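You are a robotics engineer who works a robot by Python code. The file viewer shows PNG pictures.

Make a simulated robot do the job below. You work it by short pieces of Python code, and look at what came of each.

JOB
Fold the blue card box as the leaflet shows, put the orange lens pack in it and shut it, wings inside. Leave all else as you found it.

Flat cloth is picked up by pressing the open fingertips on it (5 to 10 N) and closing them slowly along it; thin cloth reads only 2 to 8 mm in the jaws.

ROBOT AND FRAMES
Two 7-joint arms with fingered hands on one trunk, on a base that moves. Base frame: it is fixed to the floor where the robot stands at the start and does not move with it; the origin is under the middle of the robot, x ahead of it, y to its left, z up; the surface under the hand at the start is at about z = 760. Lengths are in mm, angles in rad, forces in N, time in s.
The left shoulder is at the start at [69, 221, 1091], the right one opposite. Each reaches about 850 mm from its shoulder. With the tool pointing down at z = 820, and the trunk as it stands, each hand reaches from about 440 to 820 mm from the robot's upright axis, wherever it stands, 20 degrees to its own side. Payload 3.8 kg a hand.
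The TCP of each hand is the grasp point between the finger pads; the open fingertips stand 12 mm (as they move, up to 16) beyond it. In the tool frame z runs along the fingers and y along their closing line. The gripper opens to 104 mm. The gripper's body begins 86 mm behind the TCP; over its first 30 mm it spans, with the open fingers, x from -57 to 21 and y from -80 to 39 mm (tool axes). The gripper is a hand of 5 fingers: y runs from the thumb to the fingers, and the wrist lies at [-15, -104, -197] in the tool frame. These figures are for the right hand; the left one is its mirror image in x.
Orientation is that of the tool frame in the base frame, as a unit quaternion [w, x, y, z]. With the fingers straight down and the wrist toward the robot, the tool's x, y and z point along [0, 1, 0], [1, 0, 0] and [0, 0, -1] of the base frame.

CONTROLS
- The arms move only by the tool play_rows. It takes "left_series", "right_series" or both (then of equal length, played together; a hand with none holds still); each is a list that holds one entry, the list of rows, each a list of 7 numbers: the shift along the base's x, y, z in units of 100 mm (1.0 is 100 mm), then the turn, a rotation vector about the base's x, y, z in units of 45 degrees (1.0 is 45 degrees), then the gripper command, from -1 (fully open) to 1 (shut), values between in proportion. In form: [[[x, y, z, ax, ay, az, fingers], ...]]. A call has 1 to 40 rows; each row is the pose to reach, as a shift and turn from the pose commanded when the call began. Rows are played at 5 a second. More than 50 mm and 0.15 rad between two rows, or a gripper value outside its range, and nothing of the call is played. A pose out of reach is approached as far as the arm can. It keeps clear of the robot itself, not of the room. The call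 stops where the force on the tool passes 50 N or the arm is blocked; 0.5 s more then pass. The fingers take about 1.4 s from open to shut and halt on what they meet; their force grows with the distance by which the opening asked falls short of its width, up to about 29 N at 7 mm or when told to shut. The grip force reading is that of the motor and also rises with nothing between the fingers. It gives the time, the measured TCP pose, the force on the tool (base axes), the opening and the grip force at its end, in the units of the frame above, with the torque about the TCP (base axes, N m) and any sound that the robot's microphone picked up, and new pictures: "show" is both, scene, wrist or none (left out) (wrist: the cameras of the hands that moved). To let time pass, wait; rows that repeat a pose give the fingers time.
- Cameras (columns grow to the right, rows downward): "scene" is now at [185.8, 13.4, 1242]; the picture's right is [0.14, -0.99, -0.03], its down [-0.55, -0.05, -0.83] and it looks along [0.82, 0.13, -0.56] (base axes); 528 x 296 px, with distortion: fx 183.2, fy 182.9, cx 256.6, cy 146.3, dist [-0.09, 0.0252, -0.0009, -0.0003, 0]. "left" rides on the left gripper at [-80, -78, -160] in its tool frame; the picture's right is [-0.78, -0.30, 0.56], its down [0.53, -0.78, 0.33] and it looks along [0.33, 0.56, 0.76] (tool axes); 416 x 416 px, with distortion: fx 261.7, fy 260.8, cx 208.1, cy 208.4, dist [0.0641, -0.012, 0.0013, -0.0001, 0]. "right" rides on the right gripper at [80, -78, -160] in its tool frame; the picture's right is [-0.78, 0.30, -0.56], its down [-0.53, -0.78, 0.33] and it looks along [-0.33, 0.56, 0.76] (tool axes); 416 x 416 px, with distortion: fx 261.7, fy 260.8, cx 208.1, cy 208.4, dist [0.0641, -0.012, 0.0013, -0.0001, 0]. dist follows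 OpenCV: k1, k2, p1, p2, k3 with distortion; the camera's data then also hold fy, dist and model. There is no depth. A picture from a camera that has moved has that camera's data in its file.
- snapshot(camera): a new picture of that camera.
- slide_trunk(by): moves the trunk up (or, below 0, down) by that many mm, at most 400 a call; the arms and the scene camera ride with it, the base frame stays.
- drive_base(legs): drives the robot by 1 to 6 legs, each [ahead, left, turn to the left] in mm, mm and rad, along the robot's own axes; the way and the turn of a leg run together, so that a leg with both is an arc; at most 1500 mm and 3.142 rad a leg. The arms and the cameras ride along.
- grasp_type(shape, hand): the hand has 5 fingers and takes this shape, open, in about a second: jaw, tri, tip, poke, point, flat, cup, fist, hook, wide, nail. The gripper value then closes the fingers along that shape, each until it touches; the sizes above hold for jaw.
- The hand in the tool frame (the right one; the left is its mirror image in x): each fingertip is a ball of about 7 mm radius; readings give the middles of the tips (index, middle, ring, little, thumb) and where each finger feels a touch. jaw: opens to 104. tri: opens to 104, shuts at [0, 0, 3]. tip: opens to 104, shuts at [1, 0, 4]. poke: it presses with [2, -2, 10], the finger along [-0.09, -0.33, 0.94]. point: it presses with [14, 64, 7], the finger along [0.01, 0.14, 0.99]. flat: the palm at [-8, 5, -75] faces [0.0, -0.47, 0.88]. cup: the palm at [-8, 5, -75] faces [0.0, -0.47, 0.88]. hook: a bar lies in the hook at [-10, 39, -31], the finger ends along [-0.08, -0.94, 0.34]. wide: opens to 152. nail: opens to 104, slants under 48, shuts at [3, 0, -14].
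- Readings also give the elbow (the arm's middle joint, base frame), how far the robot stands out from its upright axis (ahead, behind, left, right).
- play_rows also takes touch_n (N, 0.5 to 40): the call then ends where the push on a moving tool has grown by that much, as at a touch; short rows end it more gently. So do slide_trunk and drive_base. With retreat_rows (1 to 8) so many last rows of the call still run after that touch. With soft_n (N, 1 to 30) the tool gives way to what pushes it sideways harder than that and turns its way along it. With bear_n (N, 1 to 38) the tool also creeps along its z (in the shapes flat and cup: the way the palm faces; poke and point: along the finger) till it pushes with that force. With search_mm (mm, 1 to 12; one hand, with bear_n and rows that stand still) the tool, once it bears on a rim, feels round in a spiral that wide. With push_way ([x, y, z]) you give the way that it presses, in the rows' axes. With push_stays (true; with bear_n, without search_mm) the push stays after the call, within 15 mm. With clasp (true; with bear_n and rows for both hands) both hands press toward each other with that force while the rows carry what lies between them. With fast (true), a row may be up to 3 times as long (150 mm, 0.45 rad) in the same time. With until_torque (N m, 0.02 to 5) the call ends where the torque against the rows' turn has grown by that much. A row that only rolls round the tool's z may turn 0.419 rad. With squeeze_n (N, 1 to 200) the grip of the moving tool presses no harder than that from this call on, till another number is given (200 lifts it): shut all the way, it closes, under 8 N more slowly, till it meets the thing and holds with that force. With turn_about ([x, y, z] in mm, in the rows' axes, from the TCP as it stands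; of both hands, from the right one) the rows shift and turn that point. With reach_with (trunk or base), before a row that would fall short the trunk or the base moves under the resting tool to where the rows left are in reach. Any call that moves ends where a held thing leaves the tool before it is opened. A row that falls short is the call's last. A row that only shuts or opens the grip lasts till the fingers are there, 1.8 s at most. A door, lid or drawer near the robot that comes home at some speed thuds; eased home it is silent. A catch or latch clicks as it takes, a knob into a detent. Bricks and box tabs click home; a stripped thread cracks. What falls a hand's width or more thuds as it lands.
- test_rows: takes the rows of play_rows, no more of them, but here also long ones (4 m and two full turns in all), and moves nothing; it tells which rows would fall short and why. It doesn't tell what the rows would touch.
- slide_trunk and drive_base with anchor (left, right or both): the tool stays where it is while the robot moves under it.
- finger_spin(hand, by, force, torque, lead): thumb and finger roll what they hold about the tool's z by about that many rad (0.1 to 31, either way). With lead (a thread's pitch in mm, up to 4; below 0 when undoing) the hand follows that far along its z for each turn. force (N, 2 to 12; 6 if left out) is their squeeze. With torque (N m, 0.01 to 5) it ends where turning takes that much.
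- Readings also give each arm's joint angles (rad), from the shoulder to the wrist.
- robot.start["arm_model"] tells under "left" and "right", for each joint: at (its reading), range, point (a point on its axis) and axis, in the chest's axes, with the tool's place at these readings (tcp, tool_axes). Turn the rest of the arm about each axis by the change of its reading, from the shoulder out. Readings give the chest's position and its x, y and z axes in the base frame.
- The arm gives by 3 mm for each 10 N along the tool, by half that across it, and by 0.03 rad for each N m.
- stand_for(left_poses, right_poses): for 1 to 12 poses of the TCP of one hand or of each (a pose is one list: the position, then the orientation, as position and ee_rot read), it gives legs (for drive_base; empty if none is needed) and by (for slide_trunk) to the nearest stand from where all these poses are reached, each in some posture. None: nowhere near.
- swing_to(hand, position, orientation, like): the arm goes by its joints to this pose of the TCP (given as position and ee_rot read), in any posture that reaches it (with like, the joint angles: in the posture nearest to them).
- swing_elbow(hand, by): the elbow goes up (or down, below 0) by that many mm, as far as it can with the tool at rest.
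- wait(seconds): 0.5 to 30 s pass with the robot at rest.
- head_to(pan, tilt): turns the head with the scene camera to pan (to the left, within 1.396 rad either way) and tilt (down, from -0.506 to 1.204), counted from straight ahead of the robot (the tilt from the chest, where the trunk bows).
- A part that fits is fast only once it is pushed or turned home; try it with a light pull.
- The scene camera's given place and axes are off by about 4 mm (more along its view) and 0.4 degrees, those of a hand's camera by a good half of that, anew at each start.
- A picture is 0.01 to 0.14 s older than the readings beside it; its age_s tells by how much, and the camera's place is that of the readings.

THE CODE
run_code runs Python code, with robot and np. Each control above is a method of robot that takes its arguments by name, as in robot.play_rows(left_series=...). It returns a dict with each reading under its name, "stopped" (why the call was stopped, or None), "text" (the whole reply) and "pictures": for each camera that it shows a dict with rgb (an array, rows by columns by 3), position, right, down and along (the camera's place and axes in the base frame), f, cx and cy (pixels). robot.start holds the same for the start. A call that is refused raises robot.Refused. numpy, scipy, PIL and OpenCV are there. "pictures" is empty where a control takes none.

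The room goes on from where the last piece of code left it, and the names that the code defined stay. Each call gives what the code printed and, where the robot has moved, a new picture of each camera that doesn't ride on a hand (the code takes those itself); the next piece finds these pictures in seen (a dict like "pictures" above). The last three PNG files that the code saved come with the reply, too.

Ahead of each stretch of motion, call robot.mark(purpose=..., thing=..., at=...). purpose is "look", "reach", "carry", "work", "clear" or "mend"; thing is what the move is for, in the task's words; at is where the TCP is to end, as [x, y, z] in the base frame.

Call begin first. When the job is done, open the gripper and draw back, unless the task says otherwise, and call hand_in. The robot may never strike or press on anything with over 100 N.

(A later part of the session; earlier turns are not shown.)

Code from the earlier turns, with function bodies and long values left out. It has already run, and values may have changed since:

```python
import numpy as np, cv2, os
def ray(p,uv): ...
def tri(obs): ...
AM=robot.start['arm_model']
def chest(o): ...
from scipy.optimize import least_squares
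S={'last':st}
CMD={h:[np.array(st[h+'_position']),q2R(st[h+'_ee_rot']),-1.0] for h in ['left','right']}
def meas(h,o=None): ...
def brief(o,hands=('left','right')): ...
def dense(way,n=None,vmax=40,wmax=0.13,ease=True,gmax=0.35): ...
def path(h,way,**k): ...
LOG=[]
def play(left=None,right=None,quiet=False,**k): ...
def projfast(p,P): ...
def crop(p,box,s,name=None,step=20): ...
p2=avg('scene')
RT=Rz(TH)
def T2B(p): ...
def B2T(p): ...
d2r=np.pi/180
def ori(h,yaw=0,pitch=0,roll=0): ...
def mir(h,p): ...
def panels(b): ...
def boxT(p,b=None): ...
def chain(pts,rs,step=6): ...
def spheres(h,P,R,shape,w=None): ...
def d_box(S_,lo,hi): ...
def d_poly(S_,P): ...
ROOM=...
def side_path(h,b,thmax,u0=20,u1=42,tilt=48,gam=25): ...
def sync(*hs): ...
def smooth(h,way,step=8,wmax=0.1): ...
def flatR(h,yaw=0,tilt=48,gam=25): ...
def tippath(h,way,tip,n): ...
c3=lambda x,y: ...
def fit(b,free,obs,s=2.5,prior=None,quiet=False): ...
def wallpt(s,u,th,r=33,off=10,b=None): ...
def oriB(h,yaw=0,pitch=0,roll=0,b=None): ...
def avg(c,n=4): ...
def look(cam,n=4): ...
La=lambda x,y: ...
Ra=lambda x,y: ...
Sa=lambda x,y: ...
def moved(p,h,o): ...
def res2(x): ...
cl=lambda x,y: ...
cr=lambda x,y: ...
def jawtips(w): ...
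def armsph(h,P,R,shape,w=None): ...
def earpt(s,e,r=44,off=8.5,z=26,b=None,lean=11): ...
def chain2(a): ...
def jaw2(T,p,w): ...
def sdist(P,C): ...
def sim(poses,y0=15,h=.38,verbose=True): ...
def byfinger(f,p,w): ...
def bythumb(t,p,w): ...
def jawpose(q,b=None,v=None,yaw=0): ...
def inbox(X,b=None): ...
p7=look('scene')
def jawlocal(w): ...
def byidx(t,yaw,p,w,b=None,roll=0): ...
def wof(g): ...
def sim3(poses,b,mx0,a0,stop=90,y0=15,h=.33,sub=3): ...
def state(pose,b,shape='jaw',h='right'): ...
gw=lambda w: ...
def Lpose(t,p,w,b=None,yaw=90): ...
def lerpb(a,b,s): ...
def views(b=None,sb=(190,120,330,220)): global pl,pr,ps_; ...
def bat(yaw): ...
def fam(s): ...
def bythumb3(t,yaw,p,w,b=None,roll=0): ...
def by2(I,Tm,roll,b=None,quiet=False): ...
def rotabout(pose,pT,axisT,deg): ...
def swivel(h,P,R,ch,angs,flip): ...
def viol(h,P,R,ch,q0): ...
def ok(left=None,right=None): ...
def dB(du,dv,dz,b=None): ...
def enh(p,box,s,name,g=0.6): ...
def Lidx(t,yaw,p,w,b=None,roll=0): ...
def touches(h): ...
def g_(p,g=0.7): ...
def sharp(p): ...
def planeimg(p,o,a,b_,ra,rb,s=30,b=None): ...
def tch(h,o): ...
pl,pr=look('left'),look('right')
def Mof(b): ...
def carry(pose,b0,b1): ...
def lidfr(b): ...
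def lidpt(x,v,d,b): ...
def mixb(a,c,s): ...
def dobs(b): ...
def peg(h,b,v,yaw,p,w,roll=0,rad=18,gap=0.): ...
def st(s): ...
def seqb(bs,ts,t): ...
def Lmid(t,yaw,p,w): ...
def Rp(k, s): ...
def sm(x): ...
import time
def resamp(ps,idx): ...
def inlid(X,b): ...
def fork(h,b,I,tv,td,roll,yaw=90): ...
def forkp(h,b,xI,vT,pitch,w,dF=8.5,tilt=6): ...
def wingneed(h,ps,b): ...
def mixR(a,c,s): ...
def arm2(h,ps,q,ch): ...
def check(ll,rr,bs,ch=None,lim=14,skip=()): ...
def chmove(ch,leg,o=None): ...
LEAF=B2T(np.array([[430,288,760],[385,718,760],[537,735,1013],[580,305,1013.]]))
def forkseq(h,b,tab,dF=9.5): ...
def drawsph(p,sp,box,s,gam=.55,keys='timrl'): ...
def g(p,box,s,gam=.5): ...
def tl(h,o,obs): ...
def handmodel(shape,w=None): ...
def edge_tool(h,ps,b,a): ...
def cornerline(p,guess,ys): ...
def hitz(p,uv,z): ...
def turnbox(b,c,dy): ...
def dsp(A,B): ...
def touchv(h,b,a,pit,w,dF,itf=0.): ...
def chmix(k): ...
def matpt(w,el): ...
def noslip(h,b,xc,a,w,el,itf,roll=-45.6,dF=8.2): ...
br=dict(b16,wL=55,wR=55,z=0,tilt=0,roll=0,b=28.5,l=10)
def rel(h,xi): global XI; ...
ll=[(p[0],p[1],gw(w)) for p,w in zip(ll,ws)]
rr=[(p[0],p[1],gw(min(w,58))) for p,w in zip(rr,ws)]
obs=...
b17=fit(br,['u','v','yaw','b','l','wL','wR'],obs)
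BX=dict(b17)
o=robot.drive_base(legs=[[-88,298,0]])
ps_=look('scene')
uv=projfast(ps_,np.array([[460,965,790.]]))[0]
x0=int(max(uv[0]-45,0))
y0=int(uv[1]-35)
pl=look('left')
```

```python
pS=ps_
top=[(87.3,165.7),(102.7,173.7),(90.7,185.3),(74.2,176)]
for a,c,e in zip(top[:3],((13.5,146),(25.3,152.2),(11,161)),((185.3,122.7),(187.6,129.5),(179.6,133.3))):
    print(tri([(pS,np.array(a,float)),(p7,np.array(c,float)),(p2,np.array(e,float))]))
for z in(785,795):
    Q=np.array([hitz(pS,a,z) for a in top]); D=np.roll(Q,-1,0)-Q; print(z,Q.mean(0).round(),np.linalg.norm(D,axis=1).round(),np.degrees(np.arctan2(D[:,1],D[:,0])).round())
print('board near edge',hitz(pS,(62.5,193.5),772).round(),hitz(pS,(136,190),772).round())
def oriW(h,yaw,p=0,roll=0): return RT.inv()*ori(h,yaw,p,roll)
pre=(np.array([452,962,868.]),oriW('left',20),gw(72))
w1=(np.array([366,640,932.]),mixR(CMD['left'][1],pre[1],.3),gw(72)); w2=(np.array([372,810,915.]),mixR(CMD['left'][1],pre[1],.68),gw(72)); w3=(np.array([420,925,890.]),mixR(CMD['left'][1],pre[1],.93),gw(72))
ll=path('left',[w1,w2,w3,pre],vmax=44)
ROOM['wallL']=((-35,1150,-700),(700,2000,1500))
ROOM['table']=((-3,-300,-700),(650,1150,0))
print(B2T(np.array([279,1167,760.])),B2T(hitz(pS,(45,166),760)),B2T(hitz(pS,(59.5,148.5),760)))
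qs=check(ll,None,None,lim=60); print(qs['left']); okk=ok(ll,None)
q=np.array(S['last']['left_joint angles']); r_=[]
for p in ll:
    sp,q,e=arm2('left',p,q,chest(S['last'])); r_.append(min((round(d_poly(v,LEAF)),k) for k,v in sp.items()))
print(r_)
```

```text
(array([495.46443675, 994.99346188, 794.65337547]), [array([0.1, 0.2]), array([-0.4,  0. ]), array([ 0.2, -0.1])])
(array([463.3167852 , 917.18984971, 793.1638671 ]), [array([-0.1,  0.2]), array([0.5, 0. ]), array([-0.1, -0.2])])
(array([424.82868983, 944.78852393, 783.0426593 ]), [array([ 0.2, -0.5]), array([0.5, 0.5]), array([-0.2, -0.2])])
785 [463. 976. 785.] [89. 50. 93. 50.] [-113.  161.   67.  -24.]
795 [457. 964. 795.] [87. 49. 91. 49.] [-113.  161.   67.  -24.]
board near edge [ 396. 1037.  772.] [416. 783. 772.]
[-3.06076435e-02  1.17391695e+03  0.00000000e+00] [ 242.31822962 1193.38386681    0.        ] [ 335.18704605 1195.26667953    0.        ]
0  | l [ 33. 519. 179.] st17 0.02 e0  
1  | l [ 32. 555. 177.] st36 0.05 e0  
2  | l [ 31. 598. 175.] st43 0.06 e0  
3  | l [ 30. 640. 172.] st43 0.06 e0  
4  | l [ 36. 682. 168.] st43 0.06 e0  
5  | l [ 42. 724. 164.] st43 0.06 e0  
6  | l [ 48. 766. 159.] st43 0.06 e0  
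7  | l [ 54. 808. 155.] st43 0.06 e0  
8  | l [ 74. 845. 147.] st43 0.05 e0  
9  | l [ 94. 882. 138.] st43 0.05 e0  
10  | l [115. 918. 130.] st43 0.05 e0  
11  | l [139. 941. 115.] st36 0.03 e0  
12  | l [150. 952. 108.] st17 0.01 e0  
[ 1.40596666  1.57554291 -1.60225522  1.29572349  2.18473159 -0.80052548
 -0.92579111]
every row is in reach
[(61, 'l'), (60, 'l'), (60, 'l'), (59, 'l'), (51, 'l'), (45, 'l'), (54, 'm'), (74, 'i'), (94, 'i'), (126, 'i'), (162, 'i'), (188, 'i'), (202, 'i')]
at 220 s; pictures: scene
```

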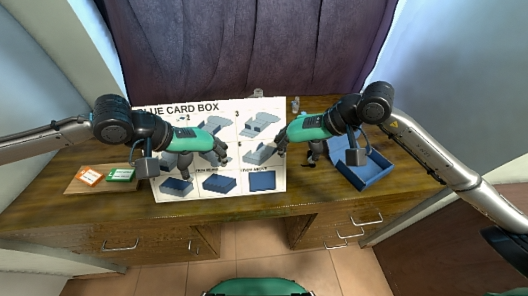

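```python
pre=(np.array([455,964,862.]),oriW('left',23),gw(76))
w1=(np.array([366,640,932.]),mixR(CMD['left'][1],pre[1],.3),gw(76)); w2=(np.array([370,810,915.]),mixR(CMD['left'][1],pre[1],.68),gw(76)); w3=(np.array([420,925,888.]),mixR(CMD['left'][1],pre[1],.93),gw(76))
ll=path('left',[w1,w2,w3,pre],vmax=44); ll=[(p[0],p[1],gw(76)) for p in ll]
if ok(ll,None):
    robot.mark(purpose='reach',thing='orange lens pack',at=[459,968,785])
    o=play(ll,None); pl=look('left'); ps_=look('scene')
    crop(pl,(150,160,400,410),4,'/tmp/a_l.png',step=10); crop(ps_,(45,139,155,209),10,'/tmp/a_s.png',step=10)
```

```text
every row is in reach
t 222.9 stopped None {}
  left [455.6, 961.3, 863.7] [-0.002, 0.832, 0.554, -0.001] F [-0.4, 0.6, -0.1] T [0.0, -0.01, 0.0] w 74.3 g 0.0 elb [74.4, 884.8, 1159.8]
   > left joints allow a turn about the tool's z of: [0.873, -3.316]
   > stops so far: 1
at 223 s; pictures: scene, a_l.png, a_s.png
```

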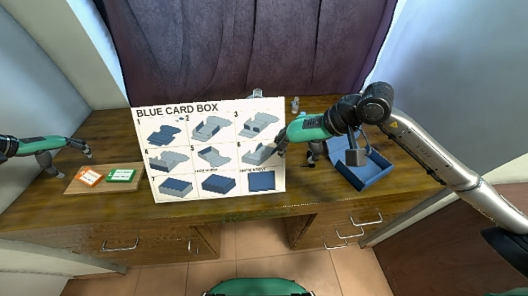

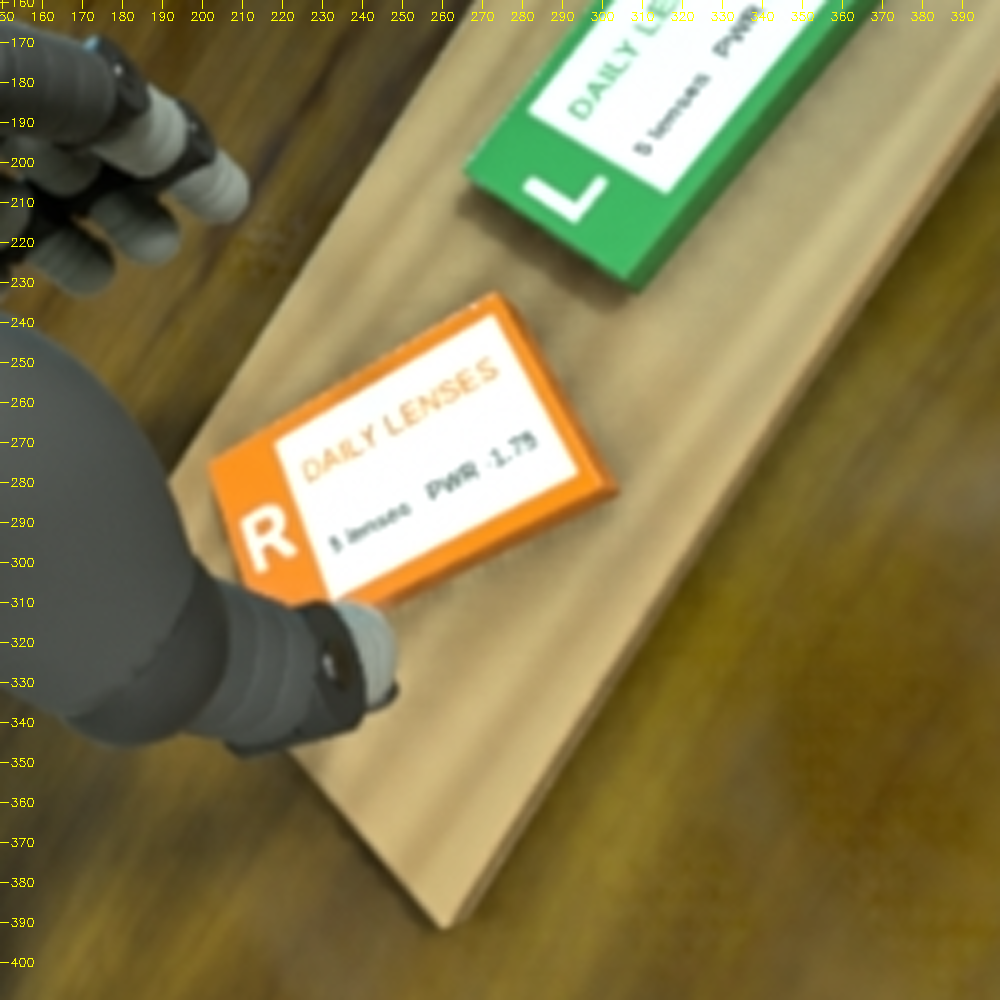

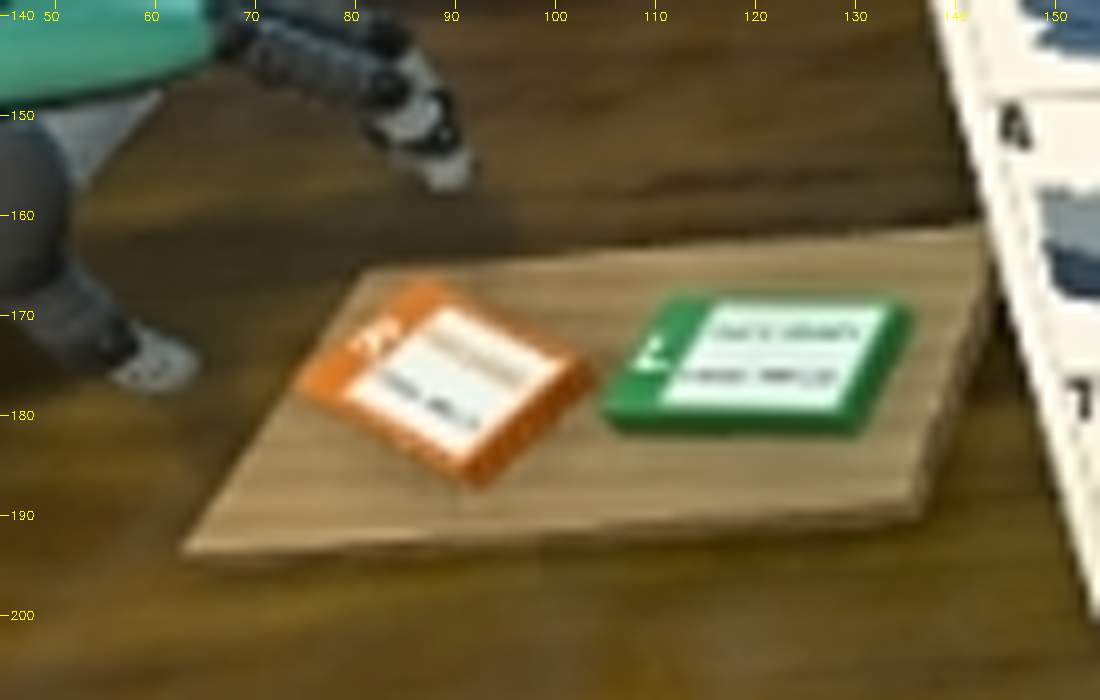

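```python
R_={}
for n,a,c in(('farL',(201.4,275.4),(87,166)),('farR',(273.9,232.6),(102.3,174)),('nearR',(300.6,278.9),(90.2,185.6)),('nearRb',(304.9,282.4),(92.7,187.6)),('board',(260.4,392.1),(62.5,193.5)),('gtop',(305.5,229),(104.3,179.5)),('gbot',(310,232.5),(106.5,182))):
    X,r=tri([(pl,np.array(a,float)),(ps_,np.array(c,float))]); R_[n]=X; print(n,X.round(1),r)
for z in(783,787,791):
    Q=np.array([hitz(pl,a,z) for a in((201.4,275.4),(273.9,232.6),(300.6,278.9))]); D=np.diff(Q,axis=0); print(z,((Q[0]+Q[2])/2).round(1),np.linalg.norm(D,axis=1).round(1),np.degrees(np.arctan2(D[:,1],D[:,0])).round(1))
    d=ray(pl,np.array([304.9,282.4])); t=(Q[2]-pl['position'])[:2]@d[:2]/(d[:2]@d[:2]); print('  bottom z',(pl['position']+t*d).round(1))
```

```text
farL [ 499.3 1001.3  791. ] [array([-0.3, -0.3]), array([-0. ,  0.1])]
farR [464.9 919.6 791.7] [array([-0.4, -0.4]), array([-0.1,  0.2])]
nearR [419.9 937.  791.1] [array([0.7, 0.8]), array([ 0.1, -0.2])]
nearRb [419.8 938.1 777.3] [array([0.4, 0.5]), array([ 0.1, -0.1])]
board [ 394.4 1030.4  778.5] [array([-0., -0.]), array([-0.,  0.])]
gtop [443.9 900.4 790.6] [array([-0.1, -0.1]), array([-0.,  0.])]
gbot [443.  900.  777.4] [array([0.6, 0.6]), array([ 0.1, -0.2])]
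783 [463.5 970.9 783. ] [91.6 48.8] [-112.7  158.6]
  bottom z [422.7 938.7 768.3]
787 [461.6 970.  787. ] [90.1 48. ] [-112.7  158.6]
  bottom z [421.5 938.4 772.6]
791 [459.8 969.1 791. ] [88.5 47.2] [-112.7  158.6]
  bottom z [420.4 938.  776.8]
at 223 s; pictures: none, as the robot has not moved
```

```python
Rg=oriW('left',22.4); gP=np.array([459.8,969.1,788.8])-Rg.apply([3,0,0])
ll=[(gP+[-2,-1.5,64],Rg,gw(76)),(gP+[-1,-.5,44],Rg,gw(72)),(gP+[0,0,22],Rg,gw(68)),(gP+[0,0,7],Rg,gw(64)),(gP,Rg,gw(64)),(gP,Rg,1.)]
if ok(ll,None):
    robot.mark(purpose='reach',thing='orange lens pack',at=gP.round().tolist())
    o=play(ll,None,squeeze_n=12); print(o['left_fingertips']); pl=look('left'); crop(pl,(120,140,370,390),4,'/tmp/a_l.png',step=10)
```

```text
every row is in reach
t 225.7 stopped None {}
  left [458.3, 962.4, 790.5] [-0.002, 0.83, 0.557, 0.001] F [0.4, 0.5, 0.0] T [-0.02, -0.01, 0.0] w 43.1 g 12.5 elb [108.0, 882.7, 1135.7]
   > left_touch: [[-7.1, 24.3, 3.5], [10.9, 24.0, 3.1], [28.4, 22.8, -0.2], -, [-0.3, -25.8, 2.5]]
   > left joints allow a turn about the tool's z of: [0.524, -0.349]
   > stops so far: 1
[[-6.5, 28.7, 3.4], [10.7, 29.4, 3.7], [27.9, 27.7, -0.4], [42.8, 26.1, -12.7], [-0.8, -31.2, 3.3]]
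at 226 s; pictures: scene, a_l.png
```

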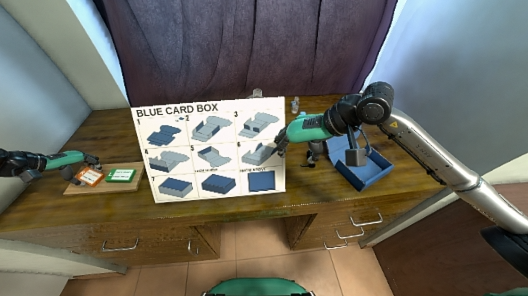

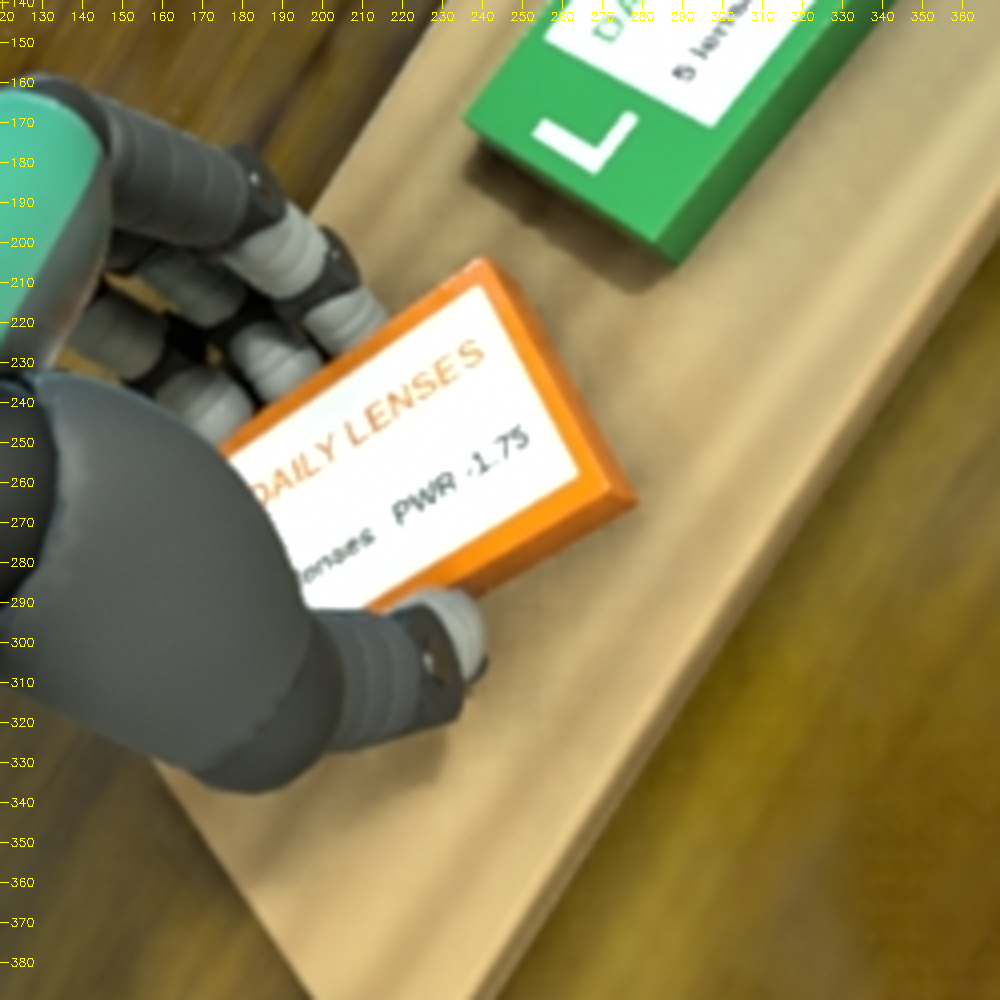

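```python
def lidsph(h,R,w,Tt,b):
    m=handmodel('jaw',w); o,A=lidfr(b); P=T2B(o+A@Tt)-R.apply(mir(h,m['t'][-1,:3])); return P,spheres(h,P,R,'jaw',w)
def thumbpt(h,xt,st,a):
    s=1 if h=='left' else -1; return np.array([xt,s*(72.4+st*np.cos(a*d2r)+8.7*np.sin(a*d2r)),st*np.sin(a*d2r)-8.7*np.cos(a*d2r)])
def closefit(b,w,xt,st,x0,pegw,prev=None,h='left',pref=(0,0,0),vmin=8):
    Pn=panels(b); o,A=lidfr(b); s=1 if h=='left' else -1; wk='wL' if h=='left' else 'wR'; sk='sL' if h=='left' else 'sR'; Tt=thumbpt(h,xt,st,b[wk])
    def ev(x):
        R=oriB(h,*x,b=b); P,sp=lidsph(h,R,w,Tt,b); I=(sp['i'][:,:3]-o)@A
        dI=np.array([d_poly(sp['i'][j:j+1],Pn['l']) for j in range(len(I))])-.5; j=dI.argmin()
        oth=min(d_poly(np.vstack([sp[k] for k in('m','r','l','palm')]),Pn[k2]) for k2 in('l',wk,'b'))
        th=min(d_poly(sp['t'][:-4],Pn[k2]) for k2 in('l',wk)); iw=d_poly(sp['i'],Pn[wk])
        vv=min((s*((sp[k][:,:3]-o)@A)[:,1]-sp[k][:,3]).min() for k in('i','m','r','l','wrist','cam'))
        return R,P,sp,I,dI,j,oth,th,iw,vv
    def f(x):
        R,P,sp,I,dI,j,oth,th,iw,vv=ev(x); tip=I[-1]
        r=[min(dI[j],0)*1.5,max(dI[j],0)*pegw,min(oth-3,0),min(th-1.5,0),min(iw-4,0),min(vv-vmin,0)*.7]
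        r+=[max(tip[2]+8,0)*.5*pegw,max(tip[0]-104,0)*.5*pegw,max(xt+30-I[j,0],0)*.2*pegw]
        r+=list((x-np.array(x0))*.05)+list((x[1:]-np.array(pref[1:]))*.03)
        return r
    x=least_squares(f,np.array(x0,float),diff_step=None,x_scale=5,max_nfev=40).x; R,P,sp,I,dI,j,oth,th,iw,vv=ev(x)
    return x,(P,R,gw(w)),f"ypr {x.round(0)} peg {dI[j]:.1f} at {I[j].round(0)} tip {I[-1].round(0)} oth {oth:.1f} th {th:.1f} vv {vv:.0f}"
ST=[(32,8),(45,9),(58,10),(70,12),(80,16),(84,28),(87,42),(89,54),(90,62)]
t0=time.time()
for w,xt in((56,52),(70,52)):
    x=np.array([45.,5,0]); print('w',w,'xt',xt)
    for k,(b_,l_) in enumerate(ST):
        bb=dict(BX,b=b_,l=l_,wL=92,wR=92); x,ps,txt=closefit(bb,w,xt,21,x,[0.05,.3,1,1,1,1,1,1,1][k],pref=(0,5,-15)); print(b_+l_,txt)
print(time.time()-t0)
```

```text
w 56 xt 52
40 ypr [45. 24. -9.] peg 7.9 at [99. 27. 16.] tip [99. 27. 16.] oth 2.9 th 7.5 vv 15
54 ypr [32. 13.  1.] peg -0.0 at [116.  37.  -6.] tip [ 97.  39. -15.] oth 10.9 th 5.3 vv 26
68 ypr [37.  8. -7.] peg 0.0 at [119.  27.  -3.] tip [ 78.  32. -24.] oth 11.5 th 2.7 vv 11
82 ypr [38.  8. -9.] peg 0.0 at [118.  30.  -7.] tip [ 67.  31. -28.] oth 10.5 th 1.5 vv 11
96 ypr [ 41.  11. -13.] peg 0.0 at [115.  29.  -9.] tip [ 58.  28. -26.] oth 4.6 th 1.5 vv 8
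112 ypr [ 38.  23. -22.] peg 0.3 at [119.  31.  -6.] tip [ 57.  27. -26.] oth 4.0 th 1.4 vv 8
129 ypr [ 31.  38. -32.] peg 0.4 at [118.  31.  -7.] tip [ 56.  27. -26.] oth 3.8 th 1.4 vv 8
143 ypr [ 33.  53. -40.] peg 0.3 at [117.  30.  -8.] tip [ 64.  23. -19.] oth 9.6 th 6.3 vv 8
152 ypr [ 45.  54. -46.] peg 0.1 at [115.  26.  -9.] tip [70. 18. -9.] oth 12.5 th 9.6 vv 8
w 70 xt 52
40 ypr [38.  3. -3.] peg -0.0 at [114.  20.  -8.] tip [102.  23. -17.] oth 12.1 th 2.6 vv 8
54 ypr [40. 10. -5.] peg 0.2 at [114.  18.  -8.] tip [ 97.  21. -20.] oth 13.8 th 3.7 vv 8
68 ypr [39.  6. -9.] peg 2.0 at [121.  20.  -4.] tip [ 81.  21. -33.] oth 14.0 th 0.7 vv 5
82 ypr [ 37.  17. -17.] peg 2.0 at [121.  20.  -5.] tip [ 81.  21. -33.] oth 14.0 th 0.6 vv 5
96 ypr [ 47.  36. -17.] peg 0.1 at [112.  17.  -9.] tip [ 93.  16. -16.] oth 15.3 th 8.0 vv 8
112 ypr [ 28.  41. -31.] peg 2.3 at [121.  22.  -5.] tip [ 77.  21. -34.] oth 14.0 th 0.5 vv 5
129 ypr [ 18.  59. -37.] peg 2.3 at [121.  22.  -5.] tip [ 77.  20. -34.] oth 14.0 th 0.5 vv 5
143 ypr [  7.  77. -40.] peg 2.3 at [121.  22.  -5.] tip [ 77.  20. -34.] oth 14.1 th 0.6 vv 5
152 ypr [ 27.  83. -50.] peg 0.1 at [114.  18.  -8.] tip [ 94.  15. -13.] oth 15.7 th 10.1 vv 8
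40.99150562286377
at 226 s; pictures: none, as the robot has not moved
```

```python
def dv(S_,P):
    n=np.cross(P[1]-P[0],P[2]-P[1]); n/=np.linalg.norm(n); X=S_[:,:3]; hh=(X-P[0])@n; E=np.roll(P,-1,0)-P; L2=(E*E).sum(1)
    D=X[:,None]-P[None]; t=np.clip((D*E).sum(2)/L2,0,1); de=np.linalg.norm(D-t[...,None]*E,axis=2).min(1)
    m_=np.cross(n,E); m_*=np.sign(((P.mean(0)-P)*m_).sum(1))[:,None]; ins=((D*m_).sum(2)>=0).all(1)
    return np.where(ins,np.abs(hh),de)-S_[:,3]-1.5
def closefit(b,w,xt,st,x0,mode,h='left',pref=(0,0,0),vmin=9,pw=.04,m=None):
    Pn=panels(b); o,A=lidfr(b); s=1 if h=='left' else -1; wk='wL' if h=='left' else 'wR'; Tt=thumbpt(h,xt,st,b[wk]); m=handmodel('jaw',w)
    M={k:np.c_[mir(h,v[:,:3]),v[:,3]] for k,v in m.items()}; tip0=M['t'][-1,:3]; X0=o+A@Tt
    M['o']=np.vstack([M[k] for k in('m','r','l','palm')]); M['v']=np.vstack([M[k] for k in('i','m','r','l','palm','wrist','cam')])
    def ev(x):
        R=oriB(h,*x,b=b); Q=(RT.inv()*R).as_matrix(); sp={k:np.c_[(M[k][:,:3]-tip0)@Q.T+X0,M[k][:,3]] for k in('i','t','o','v')}; I=(sp['i'][:,:3]-o)@A
        dI=dv(sp['i'],Pn['l']); j=dI.argmin()
        oth=min(dv(sp['o'],Pn[k2]).min() for k2 in('l',wk,'b')); th=min(dv(sp['t'][:-4],Pn[k2]).min() for k2 in('l',wk)); iw=min(dv(sp['i'],Pn[k2]).min() for k2 in(wk,'b'))
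        vv=(s*((sp['v'][:,:3]-o)@A)[:,1]-sp['v'][:,3]).min()
        return R,T2B(X0)-R.apply(tip0),I,dI,j,oth,th,iw,vv
    def f(x):
        R,P,I,dI,j,oth,th,iw,vv=ev(x); tip=I[-1]; pg={'free':0,'peg':1,'soft':.3,'end':1,'beh':0}[mode]
        r=[min(dI[j]-(2 if mode in('free','beh') else 0),0)*1.5,max(dI[j],0)*pg,min(oth-3,0),min(th-2,0),min(iw-4,0),min(vv-vmin,0)*.7]
        r+=[max(tip[2]+9,0)*.5*(mode!='free'),max(tip[0]-102,0)*.5*pg,max((xt+30 if mode!='end' else 32)-I[j,0],0)*.3*pg]
        return r+list((x-np.array(x0))*.04)+list((x-np.array(pref))*pw*np.array([.3,1,1]))
    x=least_squares(f,np.array(x0,float),x_scale=5,max_nfev=40).x; R,P,I,dI,j,oth,th,iw,vv=ev(x)
    wr=inbox(B2T(P+R.apply(mir(h,np.array([-15,-104,-197.])))),b).round(0)
    return x,(P,R,gw(w)),f"ypr {x.round(0)} peg {dI[j]:.1f} at {I[j].round(0)} tip {I[-1].round(0)} oth {oth:.1f} th {th:.1f} vv {vv:.0f} wr {wr}"
t0=time.time()
for w,xt,st in((56,54,21),(48,56,20),(40,58,20)):
    x=np.array([35.,0,0]); print('w',w,'xt',xt)
    for k,(b_,l_) in enumerate(ST):
        bb=dict(BX,b=b_,l=l_,wL=92,wR=92); x,ps,txt=closefit(bb,w,xt,st,x,['soft','peg','peg','peg','peg','peg','beh','beh','end'][k],pref=(50,5,-10)); print(b_+l_,txt)
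print(time.time()-t0)
```

```text
w 56 xt 54
40 ypr [31.  1.  1.] peg -0.0 at [117.  34.  -5.] tip [ 98.  38. -16.] oth 9.8 th 3.0 vv 9 wr [144. 134. 278.]
54 ypr [36.  4. -4.] peg 0.0 at [113.  27.  -9.] tip [ 88.  33. -20.] oth 12.5 th 2.5 vv 9 wr [107. 130. 289.]
68 ypr [39.  6. -7.] peg 0.0 at [119.  25.  -4.] tip [ 77.  30. -24.] oth 11.5 th 2.0 vv 11 wr [ 79. 130. 296.]
82 ypr [42.  7. -7.] peg 0.0 at [118.  28.  -6.] tip [ 67.  28. -25.] oth 11.1 th 2.0 vv 9 wr [ 54. 134. 298.]
96 ypr [ 40.  16. -16.] peg 0.1 at [118.  28.  -7.] tip [ 65.  28. -25.] oth 10.2 th 2.0 vv 9 wr [ -9. 134. 275.]
112 ypr [ 36.  29. -25.] peg 0.2 at [117.  28.  -8.] tip [ 65.  28. -25.] oth 9.8 th 2.0 vv 9 wr [-66. 134. 230.]
129 ypr [ 40.  19. -16.] peg 16.8 at [ 41.  28. -25.] tip [ 41.  28. -25.] oth 13.2 th 2.0 vv 10 wr [-45. 139. 246.]
143 ypr [44. 13. -9.] peg 7.6 at [ 27.  26. -16.] tip [ 27.  26. -16.] oth 16.7 th 2.0 vv 9 wr [-21. 148. 249.]
152 ypr [57. 14.  5.] peg 0.2 at [31. 20. -9.] tip [31. 20. -9.] oth 5.6 th 7.7 vv 9 wr [ 28. 191. 236.]
w 48 xt 56
40 ypr [27.  0.  3.] peg -0.0 at [116.  43.  -7.] tip [ 96.  46. -15.] oth 8.7 th 3.4 vv 9 wr [144. 137. 279.]
54 ypr [33.  5. -3.] peg 0.0 at [112.  34.  -9.] tip [ 88.  41. -17.] oth 11.4 th 3.0 vv 9 wr [104. 132. 289.]
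68 ypr [38.  5. -7.] peg 0.0 at [119.  29.  -4.] tip [ 76.  37. -21.] oth 11.5 th 2.0 vv 9 wr [ 77. 128. 298.]
82 ypr [41.  6. -8.] peg 0.0 at [119.  31.  -5.] tip [ 66.  34. -22.] oth 11.8 th 2.0 vv 13 wr [ 51. 131. 300.]
96 ypr [ 44.   8. -12.] peg 0.0 at [117.  30.  -8.] tip [ 58.  32. -20.] oth 6.2 th 2.0 vv 9 wr [ 16. 133. 292.]
112 ypr [ 46.  22. -20.] peg 0.1 at [116.  30.  -8.] tip [ 62.  29. -16.] oth 9.2 th 4.8 vv 9 wr [-40. 153. 251.]
129 ypr [ 45.  14. -15.] peg 7.3 at [ 43.  30. -16.] tip [ 43.  30. -16.] oth 13.8 th 2.0 vv 9 wr [-31. 144. 258.]
143 ypr [ 45.  11. -10.] peg 2.0 at [ 31.  31. -10.] tip [ 31.  31. -10.] oth 11.6 th 2.0 vv 10 wr [-24. 146. 252.]
152 ypr [48. 15. -9.] peg 0.1 at [32. 30. -9.] tip [32. 30. -9.] oth 8.4 th 5.1 vv 11 wr [-29. 161. 236.]
w 40 xt 58
40 ypr [33.  8.  4.] peg -8.0 at [99. 45. -1.] tip [95. 46. -2.] oth -2.6 th 5.6 vv 31 wr [127. 158. 268.]
54 ypr [30.  3. -1.] peg -0.0 at [111.  41. -10.] tip [ 86.  48. -15.] oth 10.6 th 3.3 vv 9 wr [108. 135. 292.]
68 ypr [37.  3. -6.] peg 0.0 at [119.  33.  -3.] tip [ 74.  43. -17.] oth 11.4 th 2.4 vv 9 wr [ 79. 128. 302.]
82 ypr [39.  4. -8.] peg 0.0 at [119.  34.  -5.] tip [ 65.  41. -18.] oth 11.6 th 2.0 vv 11 wr [ 50. 128. 304.]
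96 ypr [ 44.   5. -11.] peg 0.0 at [116.  32.  -9.] tip [ 57.  38. -15.] oth 5.9 th 2.0 vv 12 wr [ 22. 129. 300.]
112 ypr [53. 45. -6.] peg 0.1 at [86. 43. -9.] tip [86. 43. -9.] oth 13.3 th 13.4 vv 36 wr [-24. 240. 189.]
129 ypr [53. 25. -8.] peg 2.4 at [ 60.  35. -11.] tip [ 60.  35. -11.] oth 14.3 th 9.3 vv 20 wr [-23. 199. 236.]
143 ypr [47. 19. -7.] peg 2.0 at [ 43.  37. -10.] tip [ 43.  37. -10.] oth 11.1 th 6.8 vv 19 wr [-33. 176. 237.]
152 ypr [42. 18. -7.] peg 0.1 at [35. 39. -9.] tip [35. 39. -9.] oth 7.2 th 5.5 vv 21 wr [-41. 165. 231.]
7.815961599349976
at 226 s; pictures: none, as the robot has not moved
```

```python
YPR=[(29,3,2),(33,6,-3),(38,7,-7),(41,8,-8),(44,10,-12),(46,13,-14),(46,14,-13),(47,15,-10),(49,16,-8)]
def closepose(h,b,ypr,w=48,xt=56,st=20):
    R=oriB(h,*ypr,b=b); P,_=lidsph(h,R,w,thumbpt(h,xt,st,b['wL' if h=='left' else 'wR']),b); return (P,R,gw(w))
place=(T2B(boxT([64,0,17])),oriB('left',90,0,0),1.)
ch=chest(S['last']); x_,y_,hd=S['last']['robot x, y, heading']
qL0=np.array([1.406,1.267,-1.392,2.339,1.38,-0.921,0.114])
for st_ in((25,65),(10,65),(35,90)):
    c_=chmove(ch,[st_[0]-x_,st_[1]-y_,0]); print(st_)
    for h in('left','right'):
        q=qL0 if h=='left' else np.array(S['last']['right_joint angles']); rg=np.array(AM[h]['range'])
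        seq=([place] if h=='left' else [])+[closepose(h,dict(BX,b=ST[k][0],l=ST[k][1],wL=92,wR=92),YPR[k]) for k in(0,2,4,6,8)]
        for p in seq:
            sp,q,e=arm2(h,p,q,c_); m,q2=viol(h,p[0],p[1],c_,q)
            print('  ',h,'e',round(e,1),q.round(2),round(min((rg[:,1]-q).min(),(q-rg[:,0]).min()),2),'best',m,'wall',round(min(d_box(sp[k],*ROOM['wall']) for k in('fore','wrist'))) if h=='right' else min(round(d_poly(v,LEAF)) for v in sp.values()))
```

```text
(25, 65)
   left e 0.0 [ 1.22  0.44 -1.56  1.57  1.07 -0.74  0.12] 0.84 best 0.84 wall 134
   left e 0.0 [ 1.2   0.57 -1.34  1.62  0.56 -1.17  1.14] 0.84 best 0.84 wall 101
   left e 0.0 [ 1.25  0.57 -1.41  1.82  0.46 -1.3   1.1 ] 0.7 best 0.7 wall 146
   left e 0.0 [ 1.24  0.56 -1.48  1.96  0.35 -1.38  1.1 ] 0.55 best 0.55 wall 179
   left e 0.0 [ 1.19  0.55 -1.56  2.03  0.18 -1.38  1.18] 0.48 best 0.48 wall 187
   left e 0.0 [ 1.13  0.61 -1.58  2.05  0.1  -1.23  1.24] 0.46 best 0.46 wall 188
   right e 0.1 [ 1.1   0.21 -0.73  0.91 -2.    1.11  2.47] 0.53 best 0.53 wall 74
   right e 0.0 [ 0.93  0.42 -0.71  1.36 -1.98  1.12  2.43] 0.58 best 0.58 wall 49
   right e 0.0 [ 0.78  0.58 -0.65  1.62 -1.9   1.09  2.32] 0.68 best 0.68 wall 48
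   right e 0.0 [ 0.62  0.67 -0.58  1.71 -1.8   1.01  2.19] 0.8 best 0.8 wall 40
   right e 0.0 [ 0.6   0.65 -0.56  1.62 -1.66  1.06  2.06] 0.9 best 0.9 wall 31
(10, 65)
   left e 0.0 [ 1.24  0.41 -1.56  1.5   1.13 -0.73  0.06] 0.82 best 0.82 wall 139
   left e 0.0 [ 1.22  0.55 -1.35  1.56  0.58 -1.14  1.11] 0.87 best 0.87 wall 101
   left e 0.0 [ 1.27  0.55 -1.42  1.76  0.48 -1.27  1.08] 0.74 best 0.74 wall 146
   left e 0.0 [ 1.26  0.54 -1.48  1.91  0.37 -1.34  1.09] 0.6 best 0.6 wall 179
   left e 0.0 [ 1.21  0.54 -1.56  1.98  0.2  -1.35  1.16] 0.53 best 0.53 wall 194
   left e 0.0 [ 1.15  0.6  -1.57  2.    0.12 -1.2   1.22] 0.51 best 0.51 wall 188
   right e 0.1 [ 1.16  0.15 -0.72  0.76 -1.98  1.1   2.39] 0.56 best 0.56 wall 89
   right e 0.0 [ 0.97  0.38 -0.7   1.27 -1.97  1.12  2.38] 0.62 best 0.62 wall 59
   right e 0.0 [ 0.81  0.55 -0.65  1.55 -1.9   1.1   2.29] 0.72 best 0.72 wall 54
   right e 0.0 [ 0.66  0.63 -0.58  1.64 -1.8   1.03  2.16] 0.84 best 0.84 wall 45
   right e 0.0 [ 0.64  0.61 -0.56  1.55 -1.67  1.09  2.03] 0.92 best 0.92 wall 35
(35, 90)
   left e 0.0 [ 1.22  0.38 -1.56  1.55  1.01 -0.76  0.19] 0.78 best 0.78 wall 127
   left e 0.0 [ 1.2   0.52 -1.35  1.63  0.53 -1.22  1.18] 0.79 best 0.79 wall 101
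   left e 0.0 [ 1.25  0.51 -1.42  1.81  0.44 -1.35  1.13] 0.66 best 0.66 wall 146
   left e 0.0 [ 1.25  0.48 -1.5   1.94  0.33 -1.43  1.13] 0.57 best 0.57 wall 171
   left e 0.0 [ 1.2   0.47 -1.58  2.01  0.17 -1.43  1.2 ] 0.51 best 0.51 wall 169
   left e 0.0 [ 1.14  0.53 -1.61  2.03  0.09 -1.29  1.27] 0.48 best 0.48 wall 174
   right e 0.1 [ 1.05  0.29 -0.72  1.01 -1.98  1.14  2.48] 0.52 best 0.53 wall 75
   right e 0.0 [ 0.89  0.49 -0.68  1.42 -1.94  1.14  2.41] 0.59 best 0.59 wall 54
   right e 0.0 [ 0.73  0.65 -0.61  1.67 -1.85  1.09  2.29] 0.71 best 0.71 wall 53
   right e 0.0 [ 0.57  0.73 -0.53  1.75 -1.74  1.01  2.15] 0.77 best 0.77 wall 45
   right e 0.0 [ 0.55  0.71 -0.51  1.65 -1.61  1.08  2.02] 0.86 best 0.86 wall 35
at 226 s; pictures: none, as the robot has not moved
```

```python
L0=tuple(CMD['left']); trL2=(np.array([380,512,930.]),oriB('left',90,0,0),1.)
way=[(L0[0]+[0,0,45],L0[1],1.),(np.array([425,935,885.]),mixR(L0[1],trL2[1],.08),1.),(np.array([368,812,912.]),mixR(L0[1],trL2[1],.33),1.),(np.array([360,650,926.]),mixR(L0[1],trL2[1],.7),1.),trL2]
ll=[(L0[0]+[0,0,7],L0[1],1.),(L0[0]+[0,0,24],L0[1],1.)]; ll+=dense([ll[-1]]+way,vmax=43)
q=np.array(S['last']['left_joint angles']); r_=[]
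for p in ll:
    sp,q,e=arm2('left',p,q,chest(S['last'])); sp=spheres('left',p[0],p[1],'jaw',46)|{'fore':sp['fore'],'pack':np.c_[B2T(p[0]+p[1].apply([[x,0,6] for x in(-20,3,26)])),[35]*3]}; r_.append(min((round(d_poly(v,LEAF)),k) for k,v in sp.items()))
print(r_,q.round(2)); oth=spheres('right',*meas('right'),'jaw',57); print('to right hand',min(dsp(a,c) for a in sp.values() for c in oth.values()))
if ok(ll,None):
    robot.mark(purpose='carry',thing='orange lens pack',at=place[0].round().tolist())
    o=play(ll,None); print(o['left_fingertips']); pl=look('left'); crop(pl,(120,140,370,390),3,'/tmp/a_l.png',step=10)
```

```text
[(194, 'pack'), (192, 'pack'), (190, 'pack'), (173, 'pack'), (155, 'pack'), (124, 'pack'), (101, 'i'), (84, 'm'), (65, 'm'), (50, 'pack'), (49, 'pack'), (56, 'pack'), (54, 'pack'), (53, 'pack'), (51, 'pack'), (51, 'pack')] [ 1.28  1.31 -1.29  2.32  1.48 -0.91 -0.1 ]
to right hand 129.74663715847316
every row is in reach
t 230.0 stopped None {}
  left [380.2, 509.3, 929.3] [0.0, 0.969, 0.246, -0.002] F [-0.1, 0.7, -0.4] T [-0.01, 0.0, 0.02] w 42.6 g 12.0 elb [146.3, 870.9, 1144.2]
   > left_touch: [[-6.1, 24.4, 3.8], [10.6, 23.3, 3.8], [26.7, 23.8, 1.1], -, [-0.2, -26.1, 3.6]]
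   > left joints allow a turn about the tool's z of: [3.316, -0.698]
   > stops so far: 1
[[-7.1, 27.1, 3.6], [10.7, 29.4, 3.7], [27.2, 28.0, 1.1], [42.9, 23.9, -11.8], [0.2, -30.6, 2.8]]
at 230 s; pictures: scene, a_l.png
```

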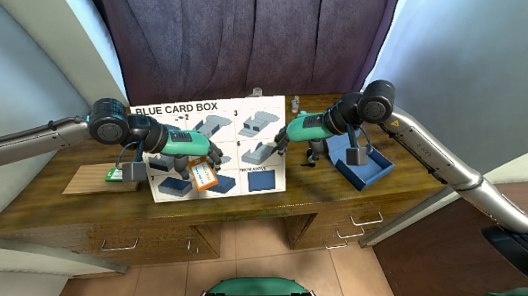

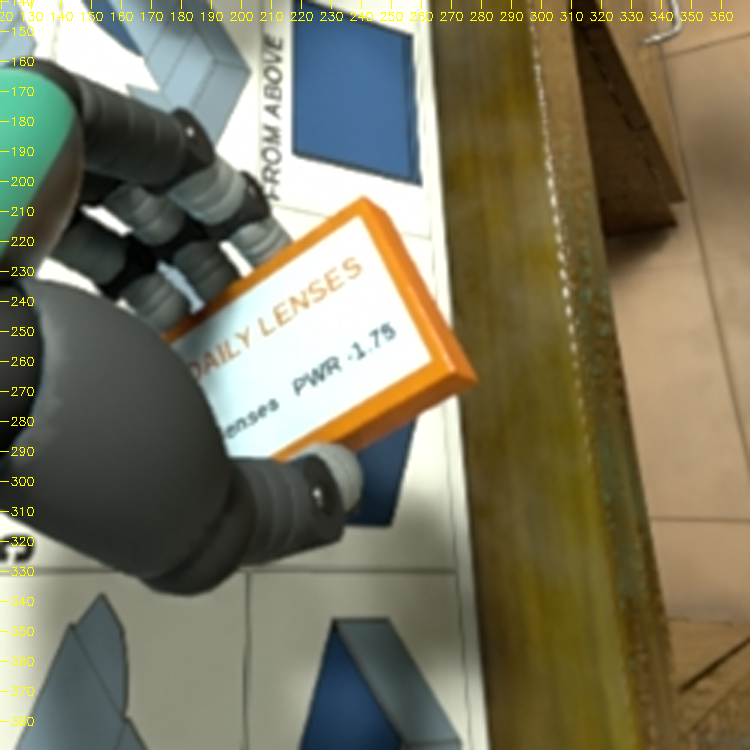

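```python
robot.mark(purpose='carry',thing='orange lens pack',at=place[0].round().tolist())
o=robot.drive_base(legs=[[25,-283,0]]); S['last']=o; LOG.append(o); brief(o,['left','right']); sync('left','right'); print(o['robot x, y, heading'])
views(BX,(200,100,360,230))
```

```text
t 232.4 stopped None {}
  left [406.7, 228.9, 929.8] [0.0, 0.97, 0.244, -0.002] F [-0.2, 0.8, -0.6] T [0.01, -0.01, 0.02] w 41.5 g 12.0 elb [171.6, 588.0, 1142.5]
  right [452.4, -5.9, 940.3] [0.071, 0.173, 0.982, -0.013] F [0.7, -0.1, 0.0] T [0.01, 0.01, -0.02] w 57.2 g 0.0 elb [208.7, -333.7, 1014.9]
   > left_touch: [[-5.5, 23.7, 4.0], [11.4, 22.9, 3.0], [27.3, 22.9, 1.8], -, [0.2, -26.7, 3.0]]
   > stops so far: 1
[22.9, 97.8, 0.0]
at 232 s; pictures: scene, a_l.png, a_r.png, a_s.png
```

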